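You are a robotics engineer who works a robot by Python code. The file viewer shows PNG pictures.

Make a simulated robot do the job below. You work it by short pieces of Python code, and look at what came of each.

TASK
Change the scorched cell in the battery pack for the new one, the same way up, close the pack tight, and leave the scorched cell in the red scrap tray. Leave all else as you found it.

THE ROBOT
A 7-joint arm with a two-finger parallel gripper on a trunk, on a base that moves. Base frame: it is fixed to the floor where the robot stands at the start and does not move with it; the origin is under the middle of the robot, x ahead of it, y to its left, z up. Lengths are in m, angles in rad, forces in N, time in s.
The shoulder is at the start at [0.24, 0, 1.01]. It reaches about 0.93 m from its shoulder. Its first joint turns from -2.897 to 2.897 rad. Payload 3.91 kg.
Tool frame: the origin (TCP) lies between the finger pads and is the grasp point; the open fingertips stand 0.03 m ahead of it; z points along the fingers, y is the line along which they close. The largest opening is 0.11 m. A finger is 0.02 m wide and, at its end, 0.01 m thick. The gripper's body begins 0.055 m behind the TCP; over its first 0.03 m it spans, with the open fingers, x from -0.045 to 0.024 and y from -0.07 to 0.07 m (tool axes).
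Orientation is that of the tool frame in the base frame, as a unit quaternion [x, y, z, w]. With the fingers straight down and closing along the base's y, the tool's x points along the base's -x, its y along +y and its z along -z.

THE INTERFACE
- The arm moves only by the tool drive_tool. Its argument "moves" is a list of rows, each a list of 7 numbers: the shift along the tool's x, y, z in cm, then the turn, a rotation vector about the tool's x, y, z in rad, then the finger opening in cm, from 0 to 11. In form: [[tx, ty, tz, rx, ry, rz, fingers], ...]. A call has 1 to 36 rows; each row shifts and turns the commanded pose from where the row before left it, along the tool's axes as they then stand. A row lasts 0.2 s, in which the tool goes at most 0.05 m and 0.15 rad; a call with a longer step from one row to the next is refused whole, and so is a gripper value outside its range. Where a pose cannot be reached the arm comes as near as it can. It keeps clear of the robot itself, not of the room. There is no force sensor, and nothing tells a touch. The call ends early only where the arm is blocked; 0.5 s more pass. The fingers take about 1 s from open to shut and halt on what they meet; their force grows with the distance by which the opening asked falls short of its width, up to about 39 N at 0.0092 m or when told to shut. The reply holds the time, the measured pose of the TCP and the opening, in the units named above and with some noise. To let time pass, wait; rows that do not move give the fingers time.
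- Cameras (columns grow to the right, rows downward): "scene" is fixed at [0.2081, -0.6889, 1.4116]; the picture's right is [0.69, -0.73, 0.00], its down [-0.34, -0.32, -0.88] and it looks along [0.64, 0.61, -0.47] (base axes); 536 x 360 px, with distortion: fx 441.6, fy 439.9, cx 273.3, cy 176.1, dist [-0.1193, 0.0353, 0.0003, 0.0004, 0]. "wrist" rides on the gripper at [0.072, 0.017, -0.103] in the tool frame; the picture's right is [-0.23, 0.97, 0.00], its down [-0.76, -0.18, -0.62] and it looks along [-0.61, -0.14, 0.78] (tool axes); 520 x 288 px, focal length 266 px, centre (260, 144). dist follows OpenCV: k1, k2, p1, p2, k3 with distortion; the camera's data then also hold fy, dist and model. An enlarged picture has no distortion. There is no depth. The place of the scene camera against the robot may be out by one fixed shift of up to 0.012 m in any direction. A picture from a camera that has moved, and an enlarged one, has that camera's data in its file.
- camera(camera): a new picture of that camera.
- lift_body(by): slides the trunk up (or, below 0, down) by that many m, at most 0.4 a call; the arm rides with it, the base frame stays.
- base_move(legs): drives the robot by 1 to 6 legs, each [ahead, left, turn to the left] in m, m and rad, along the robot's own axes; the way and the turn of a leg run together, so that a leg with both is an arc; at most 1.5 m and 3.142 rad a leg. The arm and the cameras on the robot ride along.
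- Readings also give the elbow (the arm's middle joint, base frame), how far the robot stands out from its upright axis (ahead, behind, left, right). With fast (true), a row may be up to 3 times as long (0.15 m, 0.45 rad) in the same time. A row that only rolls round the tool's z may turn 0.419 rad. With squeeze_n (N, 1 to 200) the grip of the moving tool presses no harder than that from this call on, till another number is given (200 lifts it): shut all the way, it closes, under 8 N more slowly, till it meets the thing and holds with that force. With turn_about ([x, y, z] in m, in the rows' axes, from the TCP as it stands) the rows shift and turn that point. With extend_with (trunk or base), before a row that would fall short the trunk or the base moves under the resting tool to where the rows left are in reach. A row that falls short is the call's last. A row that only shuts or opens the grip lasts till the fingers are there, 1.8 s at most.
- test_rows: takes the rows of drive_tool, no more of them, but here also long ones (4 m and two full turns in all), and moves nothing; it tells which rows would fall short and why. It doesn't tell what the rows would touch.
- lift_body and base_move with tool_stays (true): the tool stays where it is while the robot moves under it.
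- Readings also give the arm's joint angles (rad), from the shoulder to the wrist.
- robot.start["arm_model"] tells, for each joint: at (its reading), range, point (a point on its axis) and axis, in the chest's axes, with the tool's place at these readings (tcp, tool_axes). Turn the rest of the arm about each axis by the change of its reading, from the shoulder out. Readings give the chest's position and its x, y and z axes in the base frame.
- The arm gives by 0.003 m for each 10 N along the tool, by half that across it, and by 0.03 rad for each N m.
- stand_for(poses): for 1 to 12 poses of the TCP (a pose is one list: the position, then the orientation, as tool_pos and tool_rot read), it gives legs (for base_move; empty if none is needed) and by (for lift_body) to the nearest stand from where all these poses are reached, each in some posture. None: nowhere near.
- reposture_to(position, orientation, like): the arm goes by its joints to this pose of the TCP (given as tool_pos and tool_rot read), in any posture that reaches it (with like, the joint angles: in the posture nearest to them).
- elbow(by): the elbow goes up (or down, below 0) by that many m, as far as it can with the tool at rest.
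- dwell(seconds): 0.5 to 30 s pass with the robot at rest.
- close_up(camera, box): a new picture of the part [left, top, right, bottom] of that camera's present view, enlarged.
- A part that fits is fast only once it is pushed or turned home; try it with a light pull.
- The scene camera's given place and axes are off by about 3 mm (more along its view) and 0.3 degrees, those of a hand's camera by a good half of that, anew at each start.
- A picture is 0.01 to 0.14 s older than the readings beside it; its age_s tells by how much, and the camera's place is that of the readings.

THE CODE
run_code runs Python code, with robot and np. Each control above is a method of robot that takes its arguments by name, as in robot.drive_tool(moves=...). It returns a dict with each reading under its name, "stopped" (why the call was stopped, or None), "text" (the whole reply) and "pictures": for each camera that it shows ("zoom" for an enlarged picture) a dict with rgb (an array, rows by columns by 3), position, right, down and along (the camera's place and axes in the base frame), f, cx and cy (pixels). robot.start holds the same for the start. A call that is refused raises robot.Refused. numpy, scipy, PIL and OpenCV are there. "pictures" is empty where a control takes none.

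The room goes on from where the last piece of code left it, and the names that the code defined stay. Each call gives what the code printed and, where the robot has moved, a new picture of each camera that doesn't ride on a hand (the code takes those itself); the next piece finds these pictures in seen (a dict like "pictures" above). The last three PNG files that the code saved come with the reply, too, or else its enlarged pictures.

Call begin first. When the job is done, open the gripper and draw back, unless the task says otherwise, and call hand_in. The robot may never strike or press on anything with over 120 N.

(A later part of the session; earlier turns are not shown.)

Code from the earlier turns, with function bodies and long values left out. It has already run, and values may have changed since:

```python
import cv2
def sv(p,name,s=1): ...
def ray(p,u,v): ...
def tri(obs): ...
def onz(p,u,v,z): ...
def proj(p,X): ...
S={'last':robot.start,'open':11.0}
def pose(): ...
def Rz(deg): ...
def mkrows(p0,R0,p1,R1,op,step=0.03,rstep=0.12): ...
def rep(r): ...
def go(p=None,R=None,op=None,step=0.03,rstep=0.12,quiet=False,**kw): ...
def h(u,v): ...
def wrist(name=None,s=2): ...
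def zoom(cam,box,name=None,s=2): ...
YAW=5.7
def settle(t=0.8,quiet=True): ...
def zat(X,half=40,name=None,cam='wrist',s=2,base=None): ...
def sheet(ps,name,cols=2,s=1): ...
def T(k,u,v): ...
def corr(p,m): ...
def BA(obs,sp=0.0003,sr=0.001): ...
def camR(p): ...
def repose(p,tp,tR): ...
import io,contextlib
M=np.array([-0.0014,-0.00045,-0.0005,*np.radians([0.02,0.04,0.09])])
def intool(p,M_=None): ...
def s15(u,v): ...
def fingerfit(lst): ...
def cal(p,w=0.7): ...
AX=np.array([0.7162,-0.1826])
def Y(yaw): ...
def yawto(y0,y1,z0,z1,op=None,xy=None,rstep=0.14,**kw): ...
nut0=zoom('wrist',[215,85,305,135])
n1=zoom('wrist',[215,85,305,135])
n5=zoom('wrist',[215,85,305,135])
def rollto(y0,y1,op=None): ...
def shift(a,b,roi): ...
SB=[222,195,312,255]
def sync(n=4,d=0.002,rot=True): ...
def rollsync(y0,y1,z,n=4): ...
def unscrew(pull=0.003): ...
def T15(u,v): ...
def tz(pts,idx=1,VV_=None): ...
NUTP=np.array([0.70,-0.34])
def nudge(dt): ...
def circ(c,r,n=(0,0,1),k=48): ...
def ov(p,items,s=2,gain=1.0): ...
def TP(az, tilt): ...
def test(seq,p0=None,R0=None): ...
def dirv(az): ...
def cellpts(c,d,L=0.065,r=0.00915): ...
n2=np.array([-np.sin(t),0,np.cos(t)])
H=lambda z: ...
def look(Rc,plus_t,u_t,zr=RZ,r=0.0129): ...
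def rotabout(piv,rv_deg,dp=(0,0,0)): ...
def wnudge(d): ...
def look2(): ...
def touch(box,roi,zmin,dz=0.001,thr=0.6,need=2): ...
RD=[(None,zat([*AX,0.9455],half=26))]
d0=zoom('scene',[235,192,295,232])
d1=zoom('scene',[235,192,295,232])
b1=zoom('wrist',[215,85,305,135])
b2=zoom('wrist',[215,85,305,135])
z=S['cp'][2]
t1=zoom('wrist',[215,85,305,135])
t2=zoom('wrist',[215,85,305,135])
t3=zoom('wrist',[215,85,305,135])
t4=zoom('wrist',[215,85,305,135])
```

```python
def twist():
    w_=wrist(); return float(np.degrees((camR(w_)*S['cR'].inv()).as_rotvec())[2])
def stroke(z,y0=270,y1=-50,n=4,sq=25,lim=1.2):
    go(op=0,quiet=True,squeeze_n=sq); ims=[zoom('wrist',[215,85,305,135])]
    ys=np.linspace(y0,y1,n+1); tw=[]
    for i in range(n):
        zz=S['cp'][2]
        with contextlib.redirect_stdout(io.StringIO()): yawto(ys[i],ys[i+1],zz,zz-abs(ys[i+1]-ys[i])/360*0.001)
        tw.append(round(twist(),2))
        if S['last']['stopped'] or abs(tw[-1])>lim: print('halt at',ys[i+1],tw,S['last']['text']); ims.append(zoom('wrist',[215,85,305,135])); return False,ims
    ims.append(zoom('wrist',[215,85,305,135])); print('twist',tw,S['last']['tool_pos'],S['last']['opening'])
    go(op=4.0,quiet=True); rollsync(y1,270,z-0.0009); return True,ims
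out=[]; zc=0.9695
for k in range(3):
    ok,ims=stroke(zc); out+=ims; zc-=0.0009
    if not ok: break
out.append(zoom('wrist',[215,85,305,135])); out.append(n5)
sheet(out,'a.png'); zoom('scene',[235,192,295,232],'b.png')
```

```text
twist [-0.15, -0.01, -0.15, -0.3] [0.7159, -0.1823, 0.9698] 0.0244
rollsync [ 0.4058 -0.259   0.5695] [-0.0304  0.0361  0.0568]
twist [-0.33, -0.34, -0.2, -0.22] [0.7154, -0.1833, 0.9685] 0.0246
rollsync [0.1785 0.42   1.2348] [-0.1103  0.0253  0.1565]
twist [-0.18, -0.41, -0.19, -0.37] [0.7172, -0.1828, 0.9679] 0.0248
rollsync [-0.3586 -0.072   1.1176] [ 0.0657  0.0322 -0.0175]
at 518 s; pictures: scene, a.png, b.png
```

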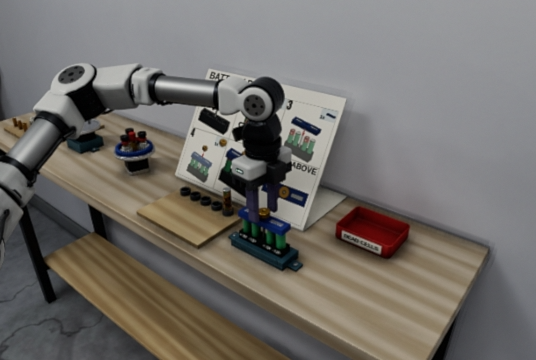

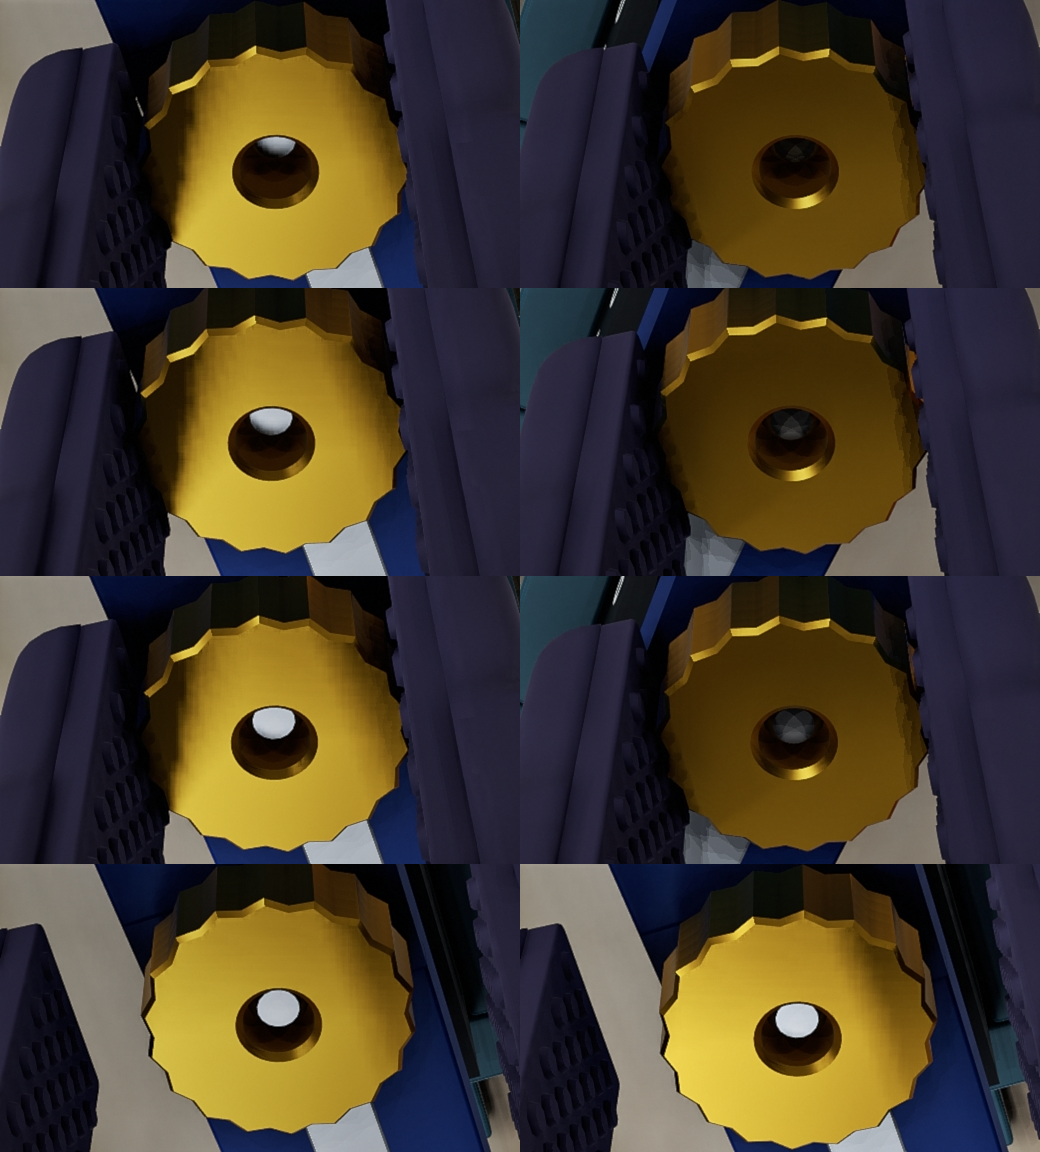

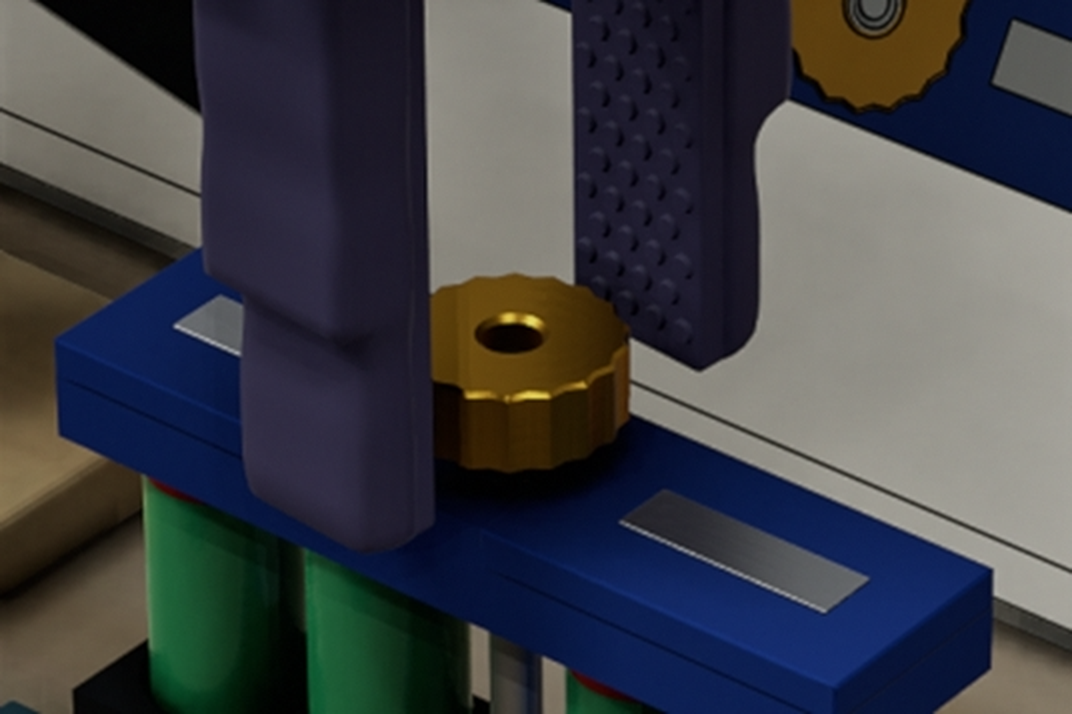

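```python
def phase(p,zt=0.018):
    q=intool(p); g=p['rgb'].astype(np.float32); gold=(g[...,0]-g[...,2])/(g.sum(2)+20)
    # find centre from far outline, then 18th harmonic of the outline on the far side
    th=np.radians(np.arange(130,230,1.0)); rr=np.linspace(0.0105,0.0155,101)
    Pts=np.stack([np.outer(np.cos(th),rr),np.outer(np.sin(th),rr),np.full((len(th),len(rr)),zt)],-1).reshape(-1,3)
    d=Pts-q['position']; zc=d@q['along']; u=q['cx']+q['f']*(d@q['right'])/zc; v=q['cy']+q['f']*(d@q['down'])/zc
    val=cv2.remap(gold,u.reshape(len(th),-1).astype(np.float32),v.reshape(len(th),-1).astype(np.float32),cv2.INTER_LINEAR,borderMode=cv2.BORDER_REPLICATE)
    r=rr[0]+(val>0.3).sum(1)*(rr[1]-rr[0])
    A=np.stack([np.ones_like(th),np.cos(th),np.sin(th),np.cos(18*th),np.sin(18*th)],1); c=np.linalg.lstsq(A,r,rcond=None)[0]
    return round(float(np.degrees(np.arctan2(c[4],c[3]))/18),1),round(float(np.hypot(c[3],c[4])*1000),2)
go(op=0,quiet=True,squeeze_n=25); ZB=[213,85,309,141]
p=zoom('wrist',ZB); ph0=phase(p); print(ph0); ims=[p]; yc=270
while yc>-30:
    zz=S['cp'][2]
    with contextlib.redirect_stdout(io.StringIO()): yawto(yc,yc-13,zz,zz-0.00004)
    yc-=13; p=zoom('wrist',ZB); ph=phase(p); tw=twist(); ims.append(p); print(yc,round(tw,2),ph,S['last']['opening'],S['last']['stopped'])
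    dph=(ph[0]-ph0[0]+10)%20-10
    if S['last']['stopped'] or abs(tw)>1.0 or abs(dph)>3: break
sheet([ims[0]]+ims[-3:],'a.png',s=1.4)
```

```text
(5.6, 0.19)
257 -0.51 (2.1, 0.06) 0.0249 None
at 520 s; pictures: scene, a.png
```

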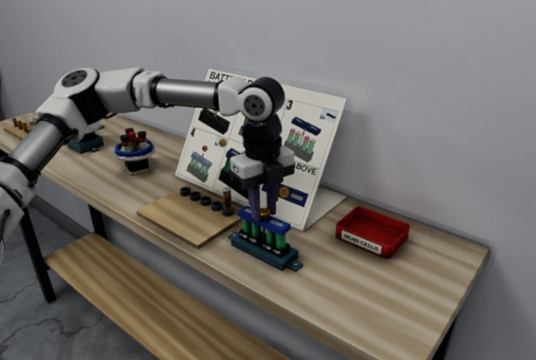

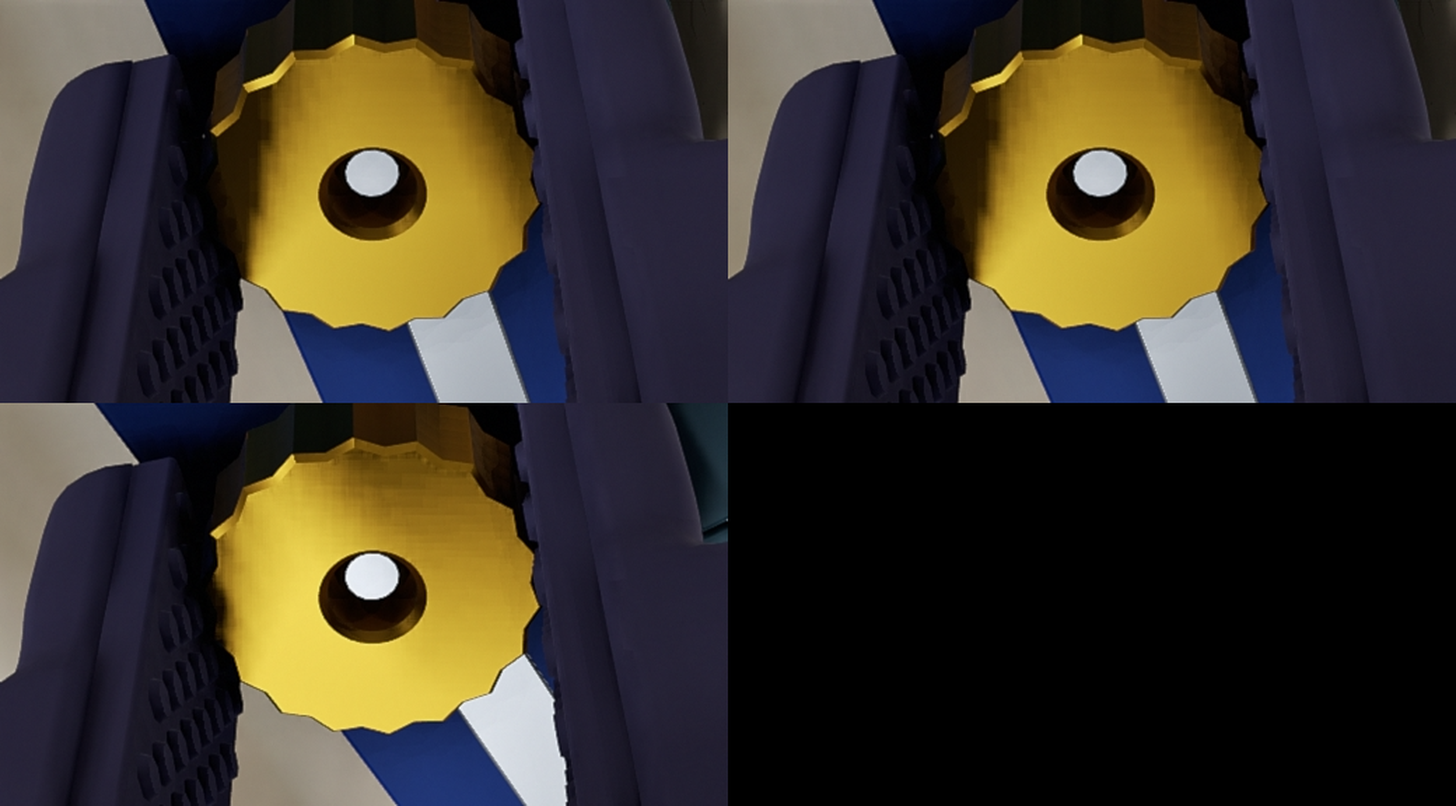

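```python
import inspect
def phase(p,zt=0.018):
    q=intool(p); g=p['rgb'].astype(np.float32); gold=(g[...,0]-g[...,2])/(g.sum(2)+20)
    th=np.radians(np.arange(135,225,1.0)); rr=np.linspace(0.0095,0.0155,121)
    Pts=np.stack([np.outer(np.cos(th),rr),np.outer(np.sin(th),rr),np.full((len(th),len(rr)),zt)],-1).reshape(-1,3)
    d=Pts-q['position']; zc=d@q['along']; u=q['cx']+q['f']*(d@q['right'])/zc; v=q['cy']+q['f']*(d@q['down'])/zc
    val=cv2.remap(gold,u.reshape(len(th),-1).astype(np.float32),v.reshape(len(th),-1).astype(np.float32),cv2.INTER_LINEAR,borderMode=cv2.BORDER_REPLICATE)
    r=rr[0]+(val>0.18).sum(1)*(rr[1]-rr[0])
    A=np.stack([np.ones_like(th),np.cos(th),np.sin(th),np.cos(18*th),np.sin(18*th)],1); c=np.linalg.lstsq(A,r,rcond=None)[0]
    return round(float(np.degrees(np.arctan2(c[4],c[3]))/18),1),round(float(np.hypot(c[3],c[4])*1000),2)
print([phase(i) for i in ims]); ph0=phase(ims[0])
while yc>-30:
    zz=S['cp'][2]
    with contextlib.redirect_stdout(io.StringIO()): yawto(yc,yc-13,zz,zz-0.00004)
    yc-=13; p=zoom('wrist',ZB); ph=phase(p); tw=twist(); ims.append(p); print(yc,round(tw,2),ph,S['last']['opening'],S['last']['stopped'])
    dph=(ph[0]-ph0[0]+10)%20-10
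    if S['last']['stopped'] or abs(tw)>1.0 or abs(dph)>3: break
sheet([ims[0]]+ims[-3:],'a.png',s=1.4)
```

```text
[(5.9, 0.2), (6.0, 0.2)]
244 -0.17 (6.1, 0.2) 0.0249 None
231 -0.33 (6.0, 0.22) 0.0249 None
218 -0.27 (6.2, 0.23) 0.0249 None
205 -0.06 (6.1, 0.22) 0.0249 None
192 -0.24 (6.2, 0.23) 0.0249 None
179 -0.23 (6.1, 0.22) 0.0249 None
166 -0.02 (6.1, 0.21) 0.0249 None
153 -0.17 (6.1, 0.22) 0.0249 None
140 -0.25 (6.1, 0.22) 0.0249 None
127 -0.1 (6.1, 0.22) 0.0249 None
114 -0.03 (6.0, 0.22) 0.0249 None
101 -0.21 (5.8, 0.2) 0.0249 None
88 0.15 (5.9, 0.21) 0.0249 None
75 0.21 (5.6, 0.23) 0.0249 None
62 0.18 (5.5, 0.22) 0.0249 None
49 -0.11 (-2.4, 0.18) 0.0247 None
at 531 s; pictures: scene, a.png
```

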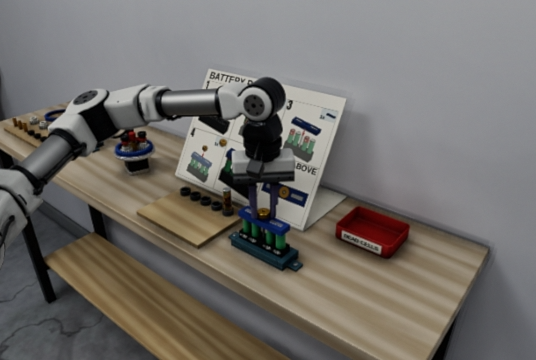

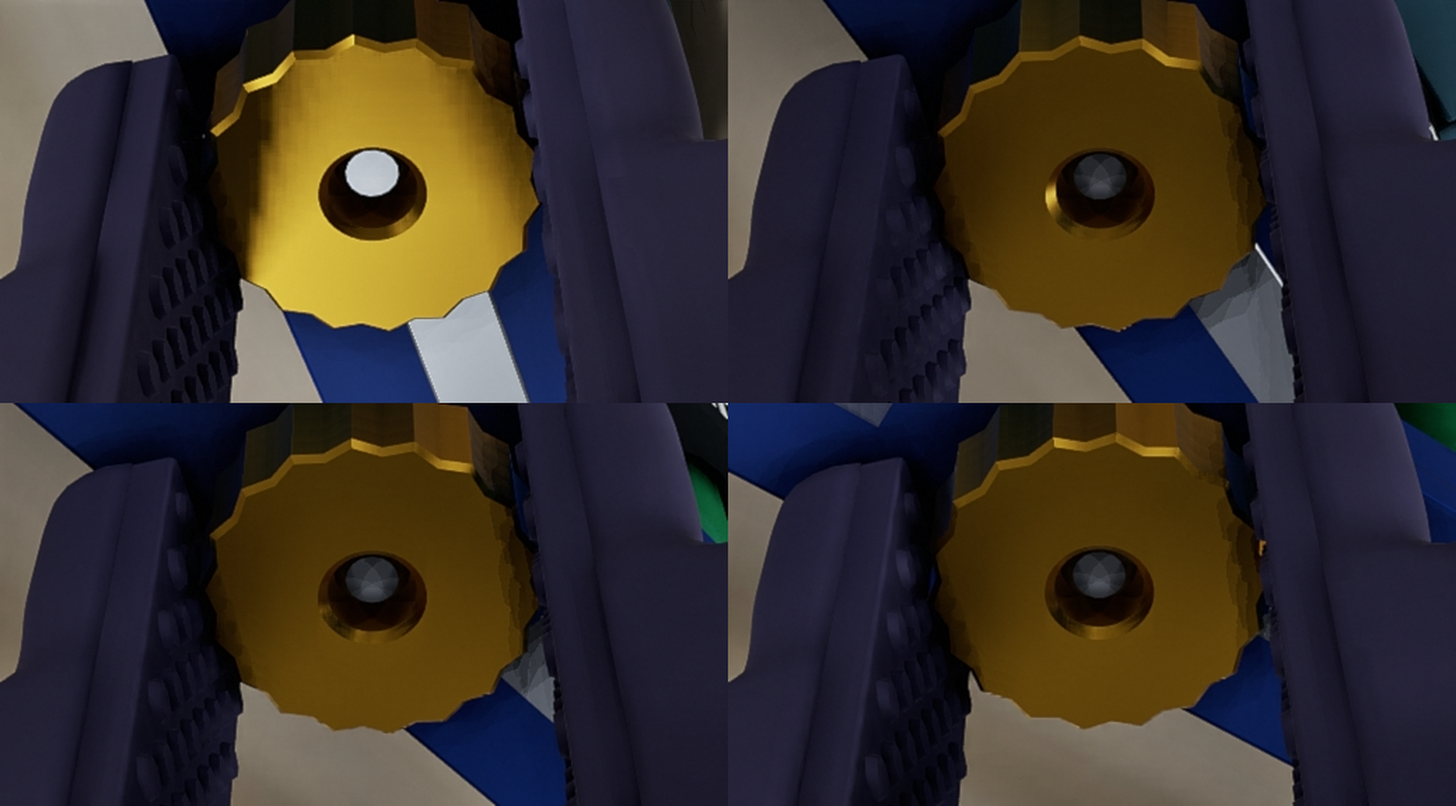

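```python
po=phase(nut0); print('orig',po,(-50+0.2-po[0])%20, 'gripped',phase(n1),(-50+0.2-phase(n1)[0])%20,'after 10deg',(-40-phase(n2)[0])%20)
print('now',(yc+twist()-phase(ims[-1])[0])%20)
go(op=0,quiet=True,squeeze_n=200); settle(0.5); p=zoom('wrist',ZB); print(phase(p),S['last']['opening']); ims2=[p]
for k in range(6):
    zz=S['cp'][2]
    with contextlib.redirect_stdout(io.StringIO()): yawto(yc,yc-4,zz,zz)
    yc-=4; p=zoom('wrist',ZB); ph=phase(p); tw=twist(); ims2.append(p); print(yc,round(tw,2),ph,'world',round((yc+tw-ph[0])%20,1),S['last']['opening'],S['last']['stopped'])
    if S['last']['stopped'] or abs(tw)>2.5: break
sheet([ims2[0]]+ims2[-3:],'a.png',s=1.4); zoom('scene',SB,'b.png')
```

```text
Traceback (most recent call last):
  File "code72", line 1, in <module>
    po=phase(nut0); print('orig',po,(-50+0.2-po[0])%20, 'gripped',phase(n1),(-50+0.2-phase(n1)[0])%20,'after 10deg',(-40-phase(n2)[0])%20)
                                                                                                                         ~~~~~^^^^
  File "code71", line 3, in phase
    q=intool(p); g=p['rgb'].astype(np.float32); gold=(g[...,0]-g[...,2])/(g.sum(2)+20)
  File "code14", line 3, in intool
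    return corr(repose(p,np.zeros(3),Rot.identity()),M if M_ is None else M_)
                ~~~~~~^^^^^^^^^^^^^^^^^^^^^^^^^^^^^^
  File "code12", line 7, in repose
    q=dict(p); q['position']=tp+tR.apply(c_t); q['right'],q['down'],q['along']=(tR.as_matrix()@C_t).T; return q
TypeError: cannot convert dictionary update sequence element #0 to a sequence
at 531 s; pictures: none, as the robot has not moved
```

```python
po=phase(nut0); print('orig',po,(-50+0.2-po[0])%20, 'gripped',phase(n1),(-50+0.2-phase(n1)[0])%20)
print('now',(yc+twist()-phase(ims[-1])[0])%20)
go(op=0,quiet=True,squeeze_n=200); settle(0.5); p=zoom('wrist',ZB); print(phase(p),S['last']['opening']); ims2=[p]
for k in range(6):
    zz=S['cp'][2]
    with contextlib.redirect_stdout(io.StringIO()): yawto(yc,yc-4,zz,zz)
    yc-=4; p=zoom('wrist',ZB); ph=phase(p); tw=twist(); ims2.append(p); print(yc,round(tw,2),ph,'world',round((yc+tw-ph[0])%20,1),S['last']['opening'],S['last']['stopped'])
    if S['last']['stopped'] or abs(tw)>2.5: break
sheet([ims2[0]]+ims2[-3:],'a.png',s=1.4); zoom('scene',SB,'b.png')
```

```text
orig (-4.2, 0.28) 14.400000000000006 gripped (-5.4, 0.28) 15.600000000000001
now 11.285980789989836
(-2.8, 0.15) 0.0246
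45 -0.21 (-6.4, 0.11) world 11.2 0.0245 None
41 0.11 (-10.0, 0.12) world 11.1 0.0241 None
37 0.2 (8.7, 0.11) world 8.5 0.0238 None
33 -0.03 (8.8, 0.12) world 4.2 0.0238 None
29 0.13 (8.4, 0.14) world 0.7 0.0238 None
25 0.32 (8.5, 0.14) world 16.8 0.0238 None
at 536 s; pictures: scene, a.png, b.png
```

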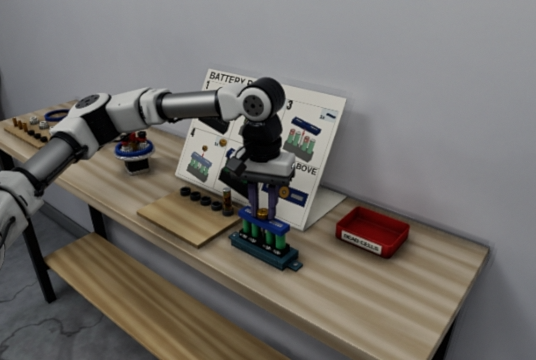

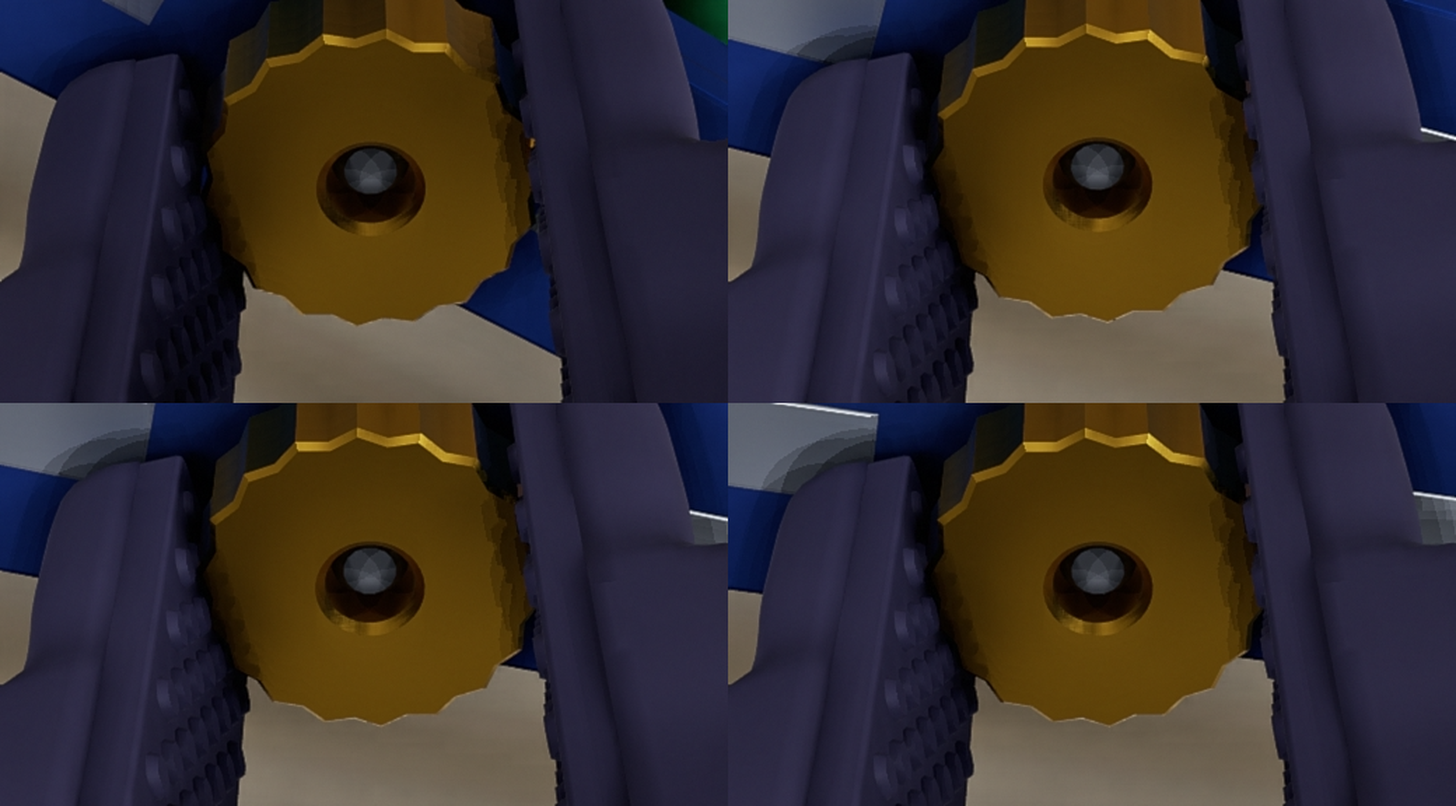

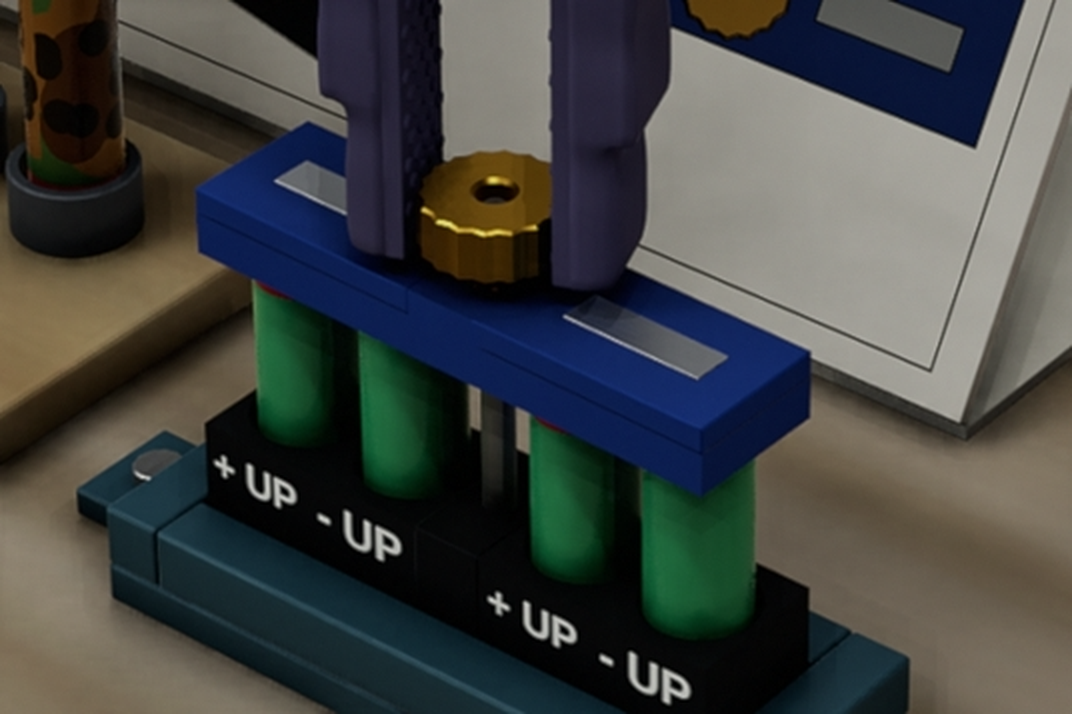

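```python
def snug(nmax,step=4,lim=1.3,slipn=2):
    global yc
    last=phase(zoom('wrist',ZB))[0]; ns=0; out=[]
    for k in range(nmax):
        if yc-step<-52: break
        zz=S['cp'][2]
        with contextlib.redirect_stdout(io.StringIO()): yawto(yc,yc-step,zz,zz)
        yc-=step; p=zoom('wrist',ZB); ph=phase(p); tw=twist(); out.append(p); sl=(last-ph[0]+10)%20-10; last=ph[0]
        print(yc,'twist',round(tw,2),'slip',round(sl,1),'world',round((yc+tw-ph[0])%20,1),S['last']['opening'],S['last']['stopped'])
        ns=ns+1 if sl>step*0.6 else 0
        if S['last']['stopped'] or abs(tw)>lim or ns>=slipn: break
    return out
o=snug(12); sheet(o[-4:],'a.png',s=1.4); zoom('scene',SB,'b.png')
```

```text
21 twist 0.13 slip -0.1 world 12.5 0.0238 None
17 twist 0.33 slip 0.2 world 8.9 0.0238 None
13 twist 0.2 slip 0.3 world 5.1 0.0238 None
9 twist 0.01 slip 0.1 world 1.0 0.0238 None
5 twist 0.27 slip -0.2 world 17.1 0.0238 None
1 twist 0.16 slip 0.2 world 13.2 0.0238 None
-3 twist 0.35 slip 0.2 world 9.5 0.0238 None
-7 twist 0.22 slip 0.3 world 5.7 0.0238 None
-11 twist 0.55 slip 0.0 world 2.1 0.0238 None
-15 twist 0.29 slip 0.2 world 18.0 0.0238 None
-19 twist 0.63 slip 0.1 world 14.4 0.0238 None
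-23 twist 0.46 slip 0.1 world 10.4 0.0238 None
at 542 s; pictures: scene, a.png, b.png
```

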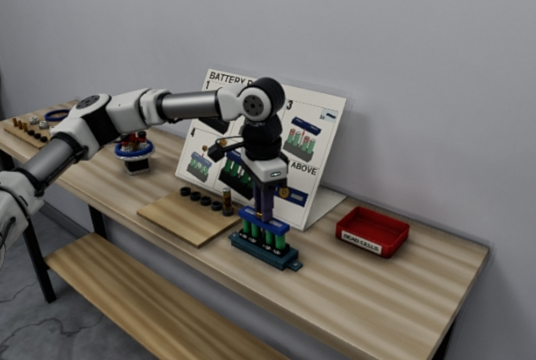

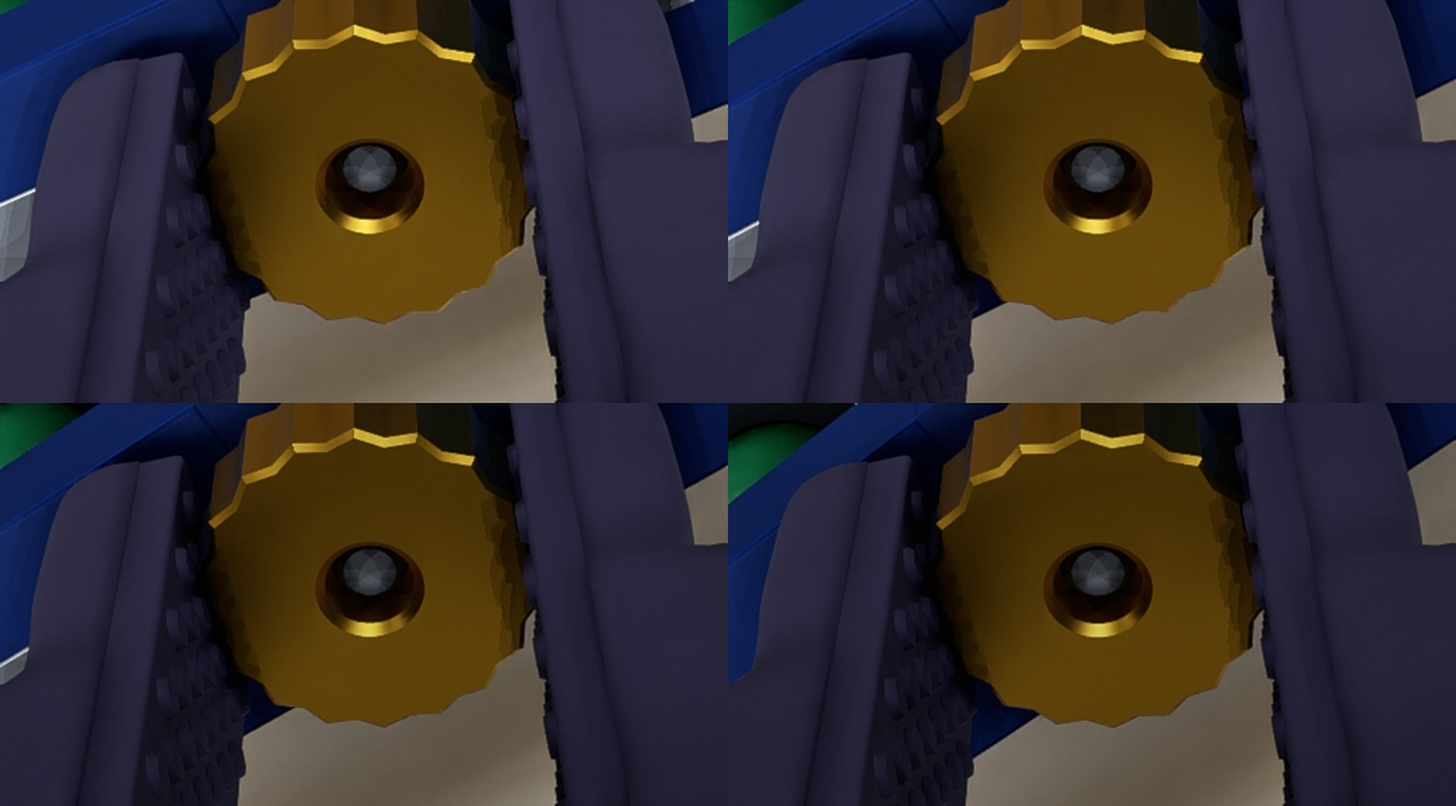

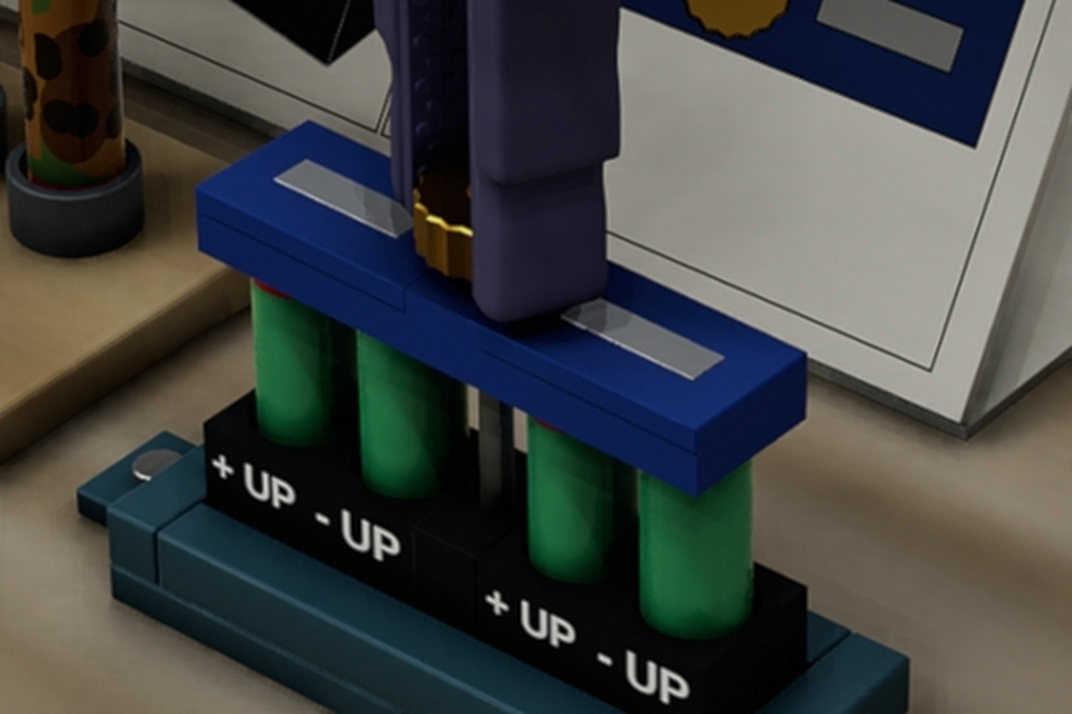

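```python
go(op=4.5,quiet=True); rollsync(yc,-50,0.9665,n=3); settle(0.6)
nA=zoom('wrist',[215,85,305,135]); print(phase(nA),twist(),phase(nut0))
def crop(p,c,r=60,s=6,gain=2.0):
    im=p['rgb'][int(c[1])-r:int(c[1])+r,int(c[0])-r:int(c[0])+r]; im=cv2.resize(im,None,fx=s,fy=s,interpolation=cv2.INTER_CUBIC); return (255*(im/255.)**(1/gain)).astype(np.uint8)
def rodoff(p):
    g=cv2.resize(p['rgb'],None,fx=4,fy=4,interpolation=cv2.INTER_CUBIC).astype(np.float32); g=cv2.GaussianBlur(g,(0,0),2)
    sub=g[100*4:220*4,210*4:340*4]; grey=(sub[...,2]>22)&(np.abs(sub[...,0]-sub[...,2])<0.3*sub[...,2]+4)
    n,lab,st,cen=cv2.connectedComponentsWithStats(grey.astype(np.uint8)); k=1+np.argmax(st[1:,4]); return st[k]/4+[210,100,0,0,0]
hs=shift(nut0,nA,(220,168,322,212)); rs=shift(nut0,nA,(250,140,292,174)); print('hole shift',hs,'rod shift',rs, rodoff(nut0),rodoff(nA))
sheet([crop(nut0,(270,163)),crop(nA,(270+hs[0],163+hs[1]))],'a.png'); sheet([nut0,nA],'b.png',s=1.5)
```

```text
rollsync [-0.4414  0.4192  1.4035] [-0.1592 -0.1895 -0.3168]
(-0.4, 0.27) 0.20158725453778764 (-4.2, 0.28)
hole shift (3.47, -5.62, 0.99) rod shift (3.05, -4.82, 0.99) [ 249.25  133.75   42.     35.   4567.25] [ 252.5   128.25   41.5    36.   4623.25]
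at 546 s; pictures: scene, a.png, b.png
```

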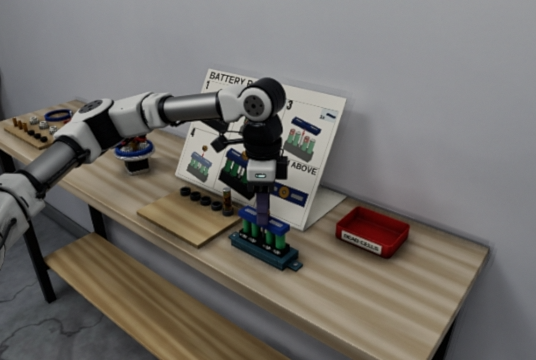

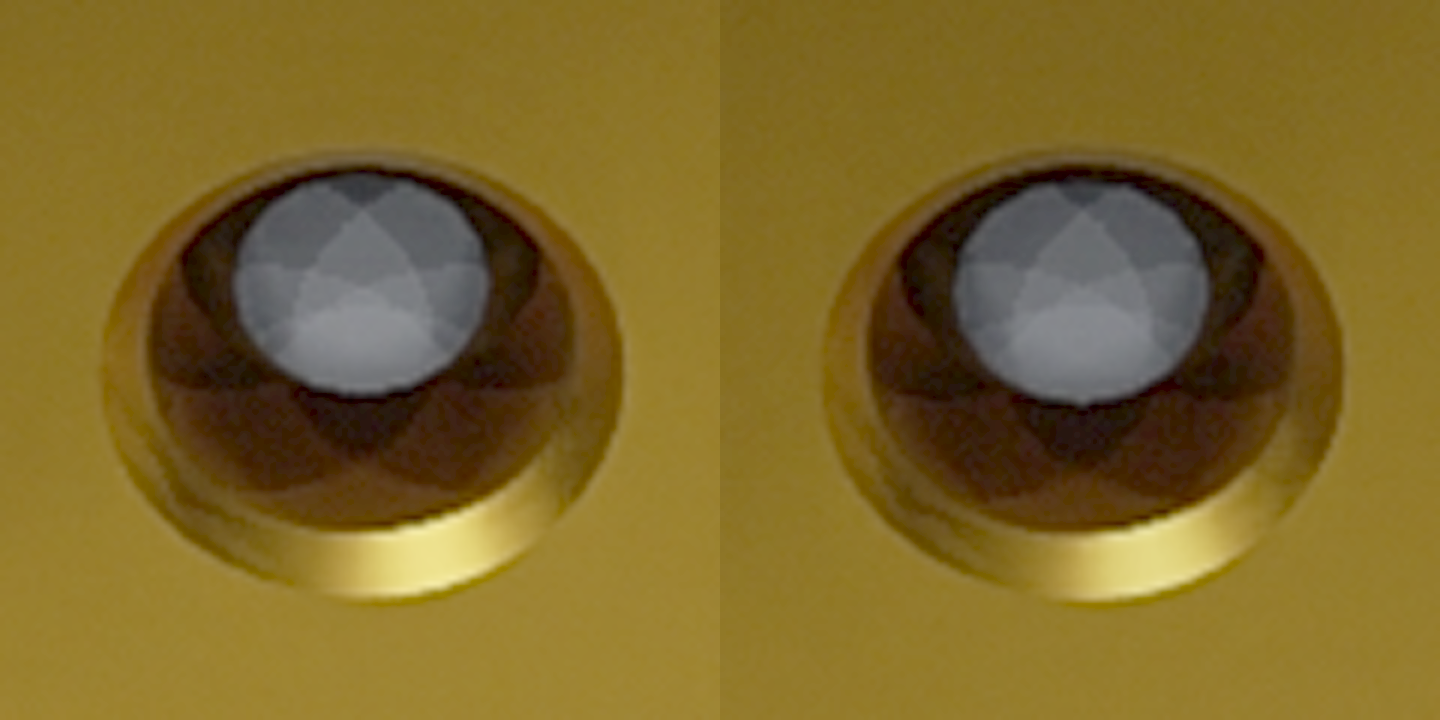

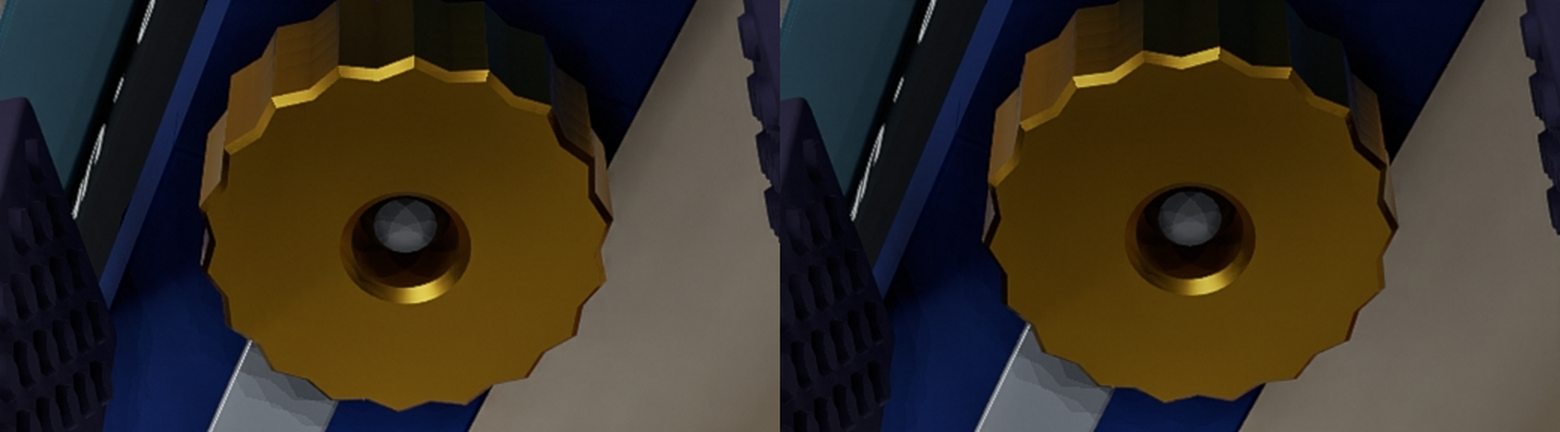

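```python
go([*AX,1.02],step=0.015); go([0.80,-0.32,1.02],Y(YAW),op=11); sync(rot=False); settle(0.5)
TV=[(wrist(),None)]
go([0.86,-0.36,1.0],Y(YAW)); settle(0.6); TV.append((wrist(),None)); print(S['last']['elbow'])
go([0.85,-0.30,0.99],Y(YAW+20)); settle(0.6); TV.append((wrist(),None))
sheet([v[0] for v in TV],'a.png',s=1.5); zoom('scene',[325,195,420,265],'b.png')
```

```text
t 546.9 pos [ 0.7159 -0.1848  1.0202] err mm [-0.3 -2.2  0.2] rot err deg [0.1  0.21 0.05] open 0.0448 stop None q [-0.473, 1.869, 1.306, 1.59, 1.255, 1.822, 2.815]
t 549.2 pos [ 0.7995 -0.3218  1.0199] err mm [-0.5 -1.8 -0.1] rot err deg [0.34 0.13 0.03] open 0.1099 stop None q [0.058, 1.915, 1.546, 0.88, 1.316, 1.812, 2.07]
sync mm [-0.1418 -1.5465 -0.2147] sd [0.8859 0.65   0.3989] deg [ 0.2471  0.1302 -0.1125]
t 554.1 pos [ 0.8434 -0.3468  1.0068] err mm [-16.6  13.2   6.8] rot err deg [ 0.34  0.02 -0.08] open 0.1099 stop None q [0.435, 1.862, 1.7, 0.171, 1.395, 1.841, 2.435]
[0.5383, -0.1762, 1.1103]
t 555.9 pos [ 0.8303 -0.2875  0.9973] err mm [-19.7  12.5   7.3] rot err deg [ 0.08 -0.34  0.07] open 0.1099 stop None q [0.002, 1.915, 1.632, 0.866, 1.272, 1.745, 1.81]
at 557 s; pictures: scene, a.png, b.png
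```

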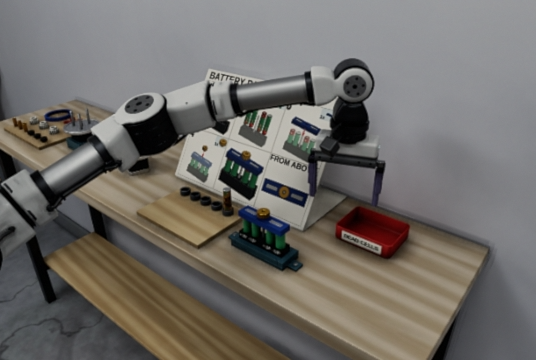

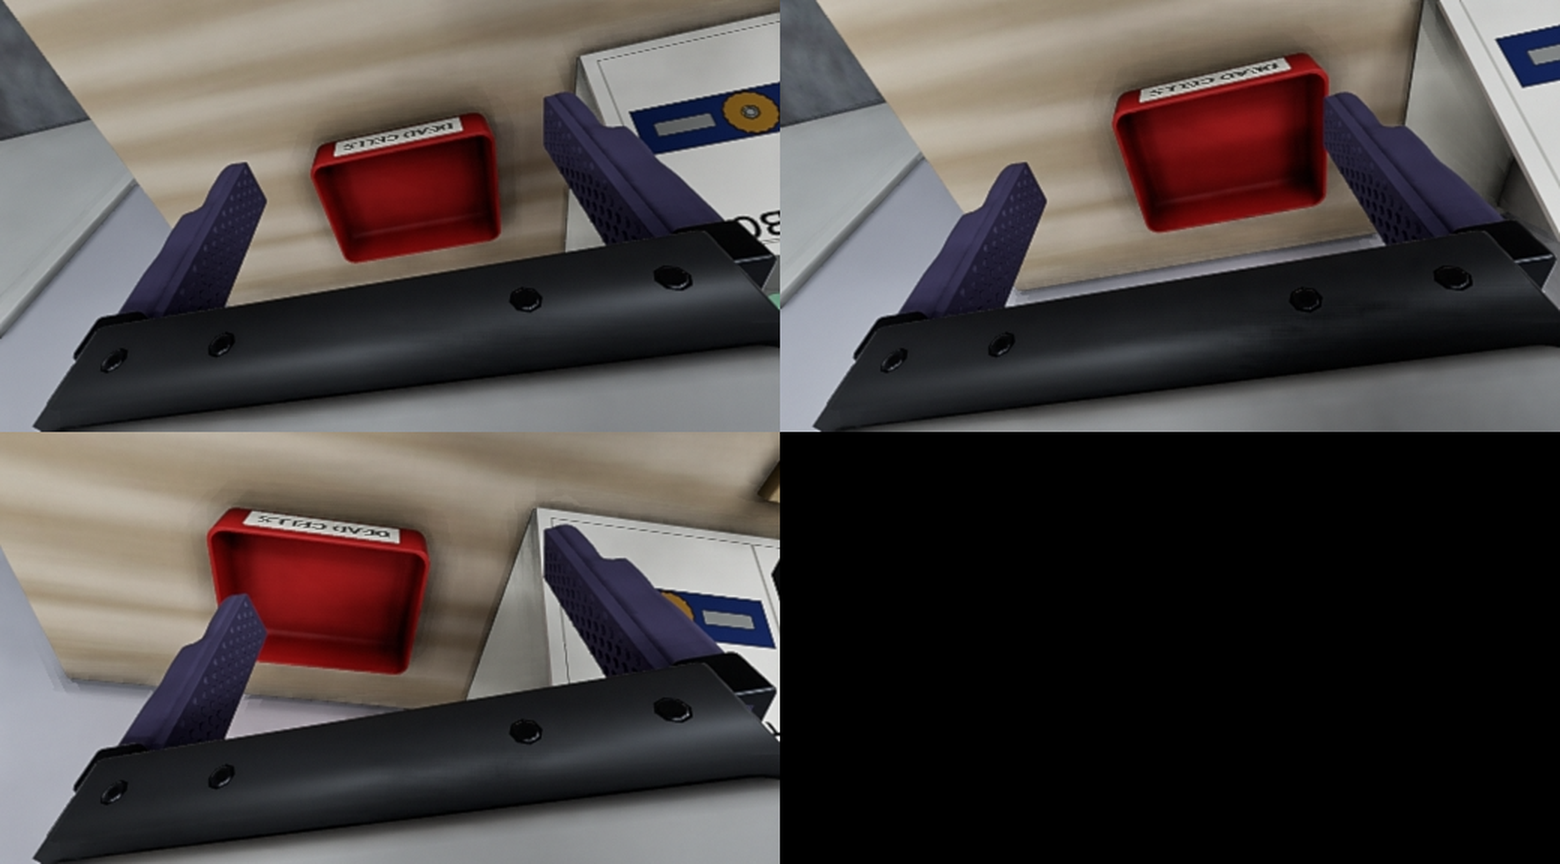

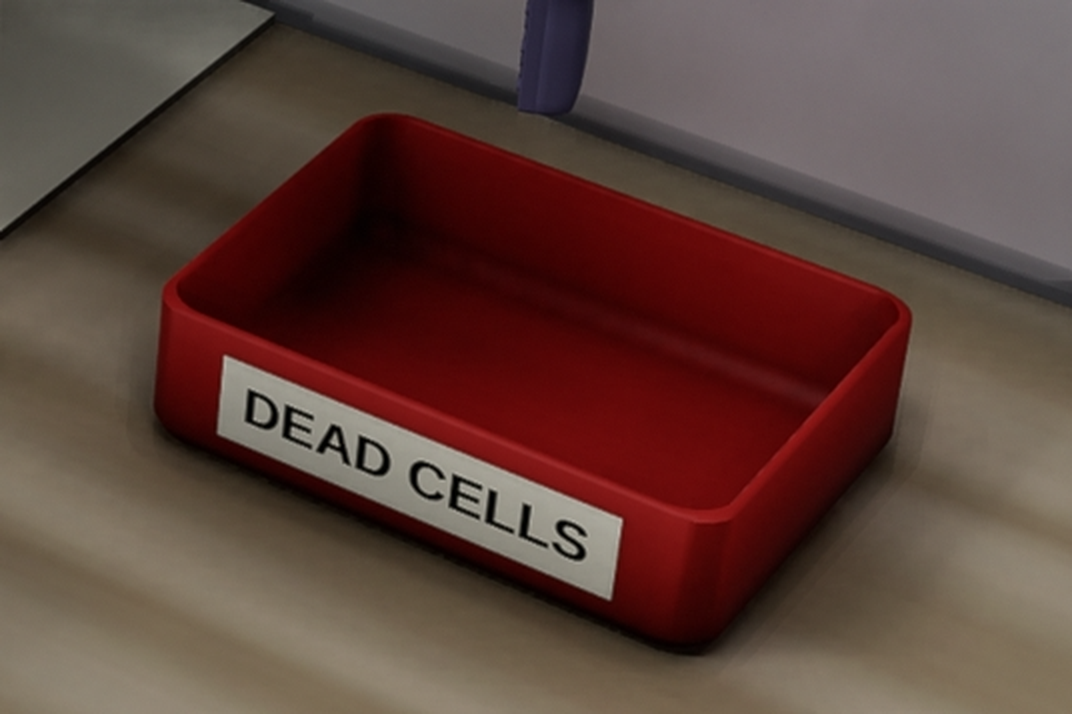

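```python
S['cp']=pose()[0]
go([0.76,-0.26,1.03],Y(YAW+20)); sync(rot=False)
TC=[]
for pts in [[(313,168),(1114,115),(209,533)],[(495,133),(1326,71),(429,556)],[(499,237),(1325,203),(408,672)],[(349,262),(1150,231)]]:
    X,e=tri([(corr(TV[T15(*uv)[0]][0],M),*T15(*uv)[1]) for uv in pts]); print(X,e*1000); TC.append(X)
TC=np.array(TC); TCc=TC.mean(0); print(TCc)
AZ4=-15; R4t=TP(AZ4,60); SC=np.array([0.7495,-0.0365]); G4=np.array([*SC,0.9176])-0.023*dirv(AZ4)
for az5 in [185,160]:
    R5t=TP(az5,-30); L5=np.array([TCc[0],TCc[1],0.886])+0.0245*dirv(az5); print(L5)
    test([([0.70,-0.03,1.03],TP(AZ4,0)),([0.70,-0.03,1.0],R4t),(G4,R4t),(G4+[0,0,0.08],R4t),([0.70,-0.05,1.02],TP(AZ4,0)),([0.70,-0.1,1.02],TP(-100,0)),([0.72,-0.25,1.02],TP(az5,0)),(L5+[0,0,0.09],R5t),(L5,R5t)])
```

```text
t 557.6 pos [ 0.7601 -0.2623  1.0282] err mm [ 0.1 -2.3 -1.8] rot err deg [ 0.1  -0.45  0.07] open 0.1099 stop None q [-0.216, 1.998, 1.52, 1.26, 1.182, 1.74, 1.607]
sync mm [ 1.7221 -1.6598 -1.378 ] sd [0.561  0.6061 0.9315] deg [ 0.0737 -0.1886 -0.0629]
[ 0.8632 -0.3823  0.8876] [1.373  1.2379 1.5241]
[ 0.8562 -0.2576  0.8792] [1.8125 0.7716 1.0835]
[ 0.9542 -0.2478  0.8755] [1.395  0.9792 2.032 ]
[ 0.9654 -0.3781  0.8756] [1.1689 1.1689]
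[ 0.9097 -0.3165  0.8795]
[ 0.8853 -0.3186  0.886 ]
15 every row is in reach
[ 0.8867 -0.3081  0.886 ]
15 every row is in reach
at 561 s; pictures: scene
```

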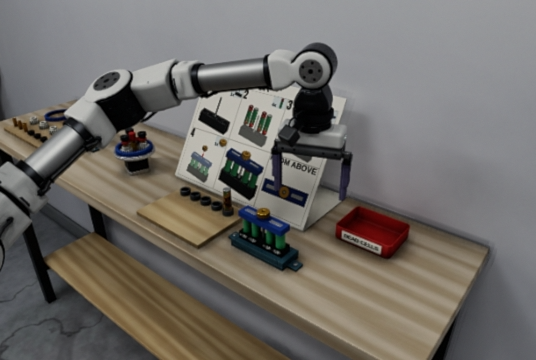

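```python
go([0.71,-0.12,1.04],Y(90),op=4.0); go([0.70,-0.03,1.03],TP(AZ4,0)); go([0.70,-0.03,1.01],R4t); print(S['last']['elbow'])
pre=G4-R4t.apply([0,0,0.04]); go(pre+[0,0,0.02],step=0.02); sync(rot=False); go(pre); settle(0.5,False); print(S['last']['elbow'])
a=zoom('wrist',[160,20,360,170]); sv({'rgb':ov(a,[(cal(a),cellpts([*SC,0.9255],[0,0,-1]),(255,255,0))])},'a.png'); c=zoom('scene',[165,160,285,240],'b.png')
```

```text
t 563.2 pos [ 0.7095 -0.1189  1.0396] err mm [-0.5  1.1 -0.4] rot err deg [-0.   -0.16  0.16] open 0.0395 stop None q [-0.684, 2.026, 1.363, 1.667, 1.096, 1.712, 0.503]
t 565.8 pos [ 0.6989 -0.0285  1.0301] err mm [-1.1  1.5  0.1] rot err deg [ 0.11 -0.01  0.3 ] open 0.0395 stop None q [-0.92, 1.998, 1.319, 1.768, 1.098, 1.716, -0.681]
t 568.2 pos [ 0.699  -0.0289  1.0112] err mm [-1.   1.1  1.2] rot err deg [ 0.12 -0.18 -0.18] open 0.0395 stop None q [-1.293, 1.646, 1.232, 2.463, 2.149, 1.129, -1.086]
[0.3679, 0.3347, 1.0482]
t 569.2 pos [ 0.6943 -0.0208  0.959 ] err mm [0.4769 0.7814 1.4   ] rot err deg [ 0.16 -0.18 -0.02] open 0.0395 stop None q [-1.339, 1.585, 1.353, 2.513, 2.279, 1.094, -1.101]
sync mm [0.5518 0.5853 0.0708] sd [0.8802 0.875  0.5853] deg [ 0.2013 -0.0845 -0.0499]
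t 573.0 pos [ 0.6936 -0.0223  0.9387] err mm [-0.2231 -0.7186  1.1   ] rot err deg [ 0.27 -0.1   0.03] open 0.0395 stop None q [-1.339, 1.543, 1.41, 2.525, 2.353, 1.096, -1.105]
t 573.5 pos [ 0.6938 -0.0222  0.9387] err mm [-0.0231 -0.6186  1.1   ] rot err deg [ 0.27 -0.1   0.03] open 0.0395 stop None q [-1.339, 1.543, 1.41, 2.525, 2.351, 1.098, -1.105]
[0.3575, 0.3446, 0.9955]
at 574 s; pictures: scene, a.png, b.png
```

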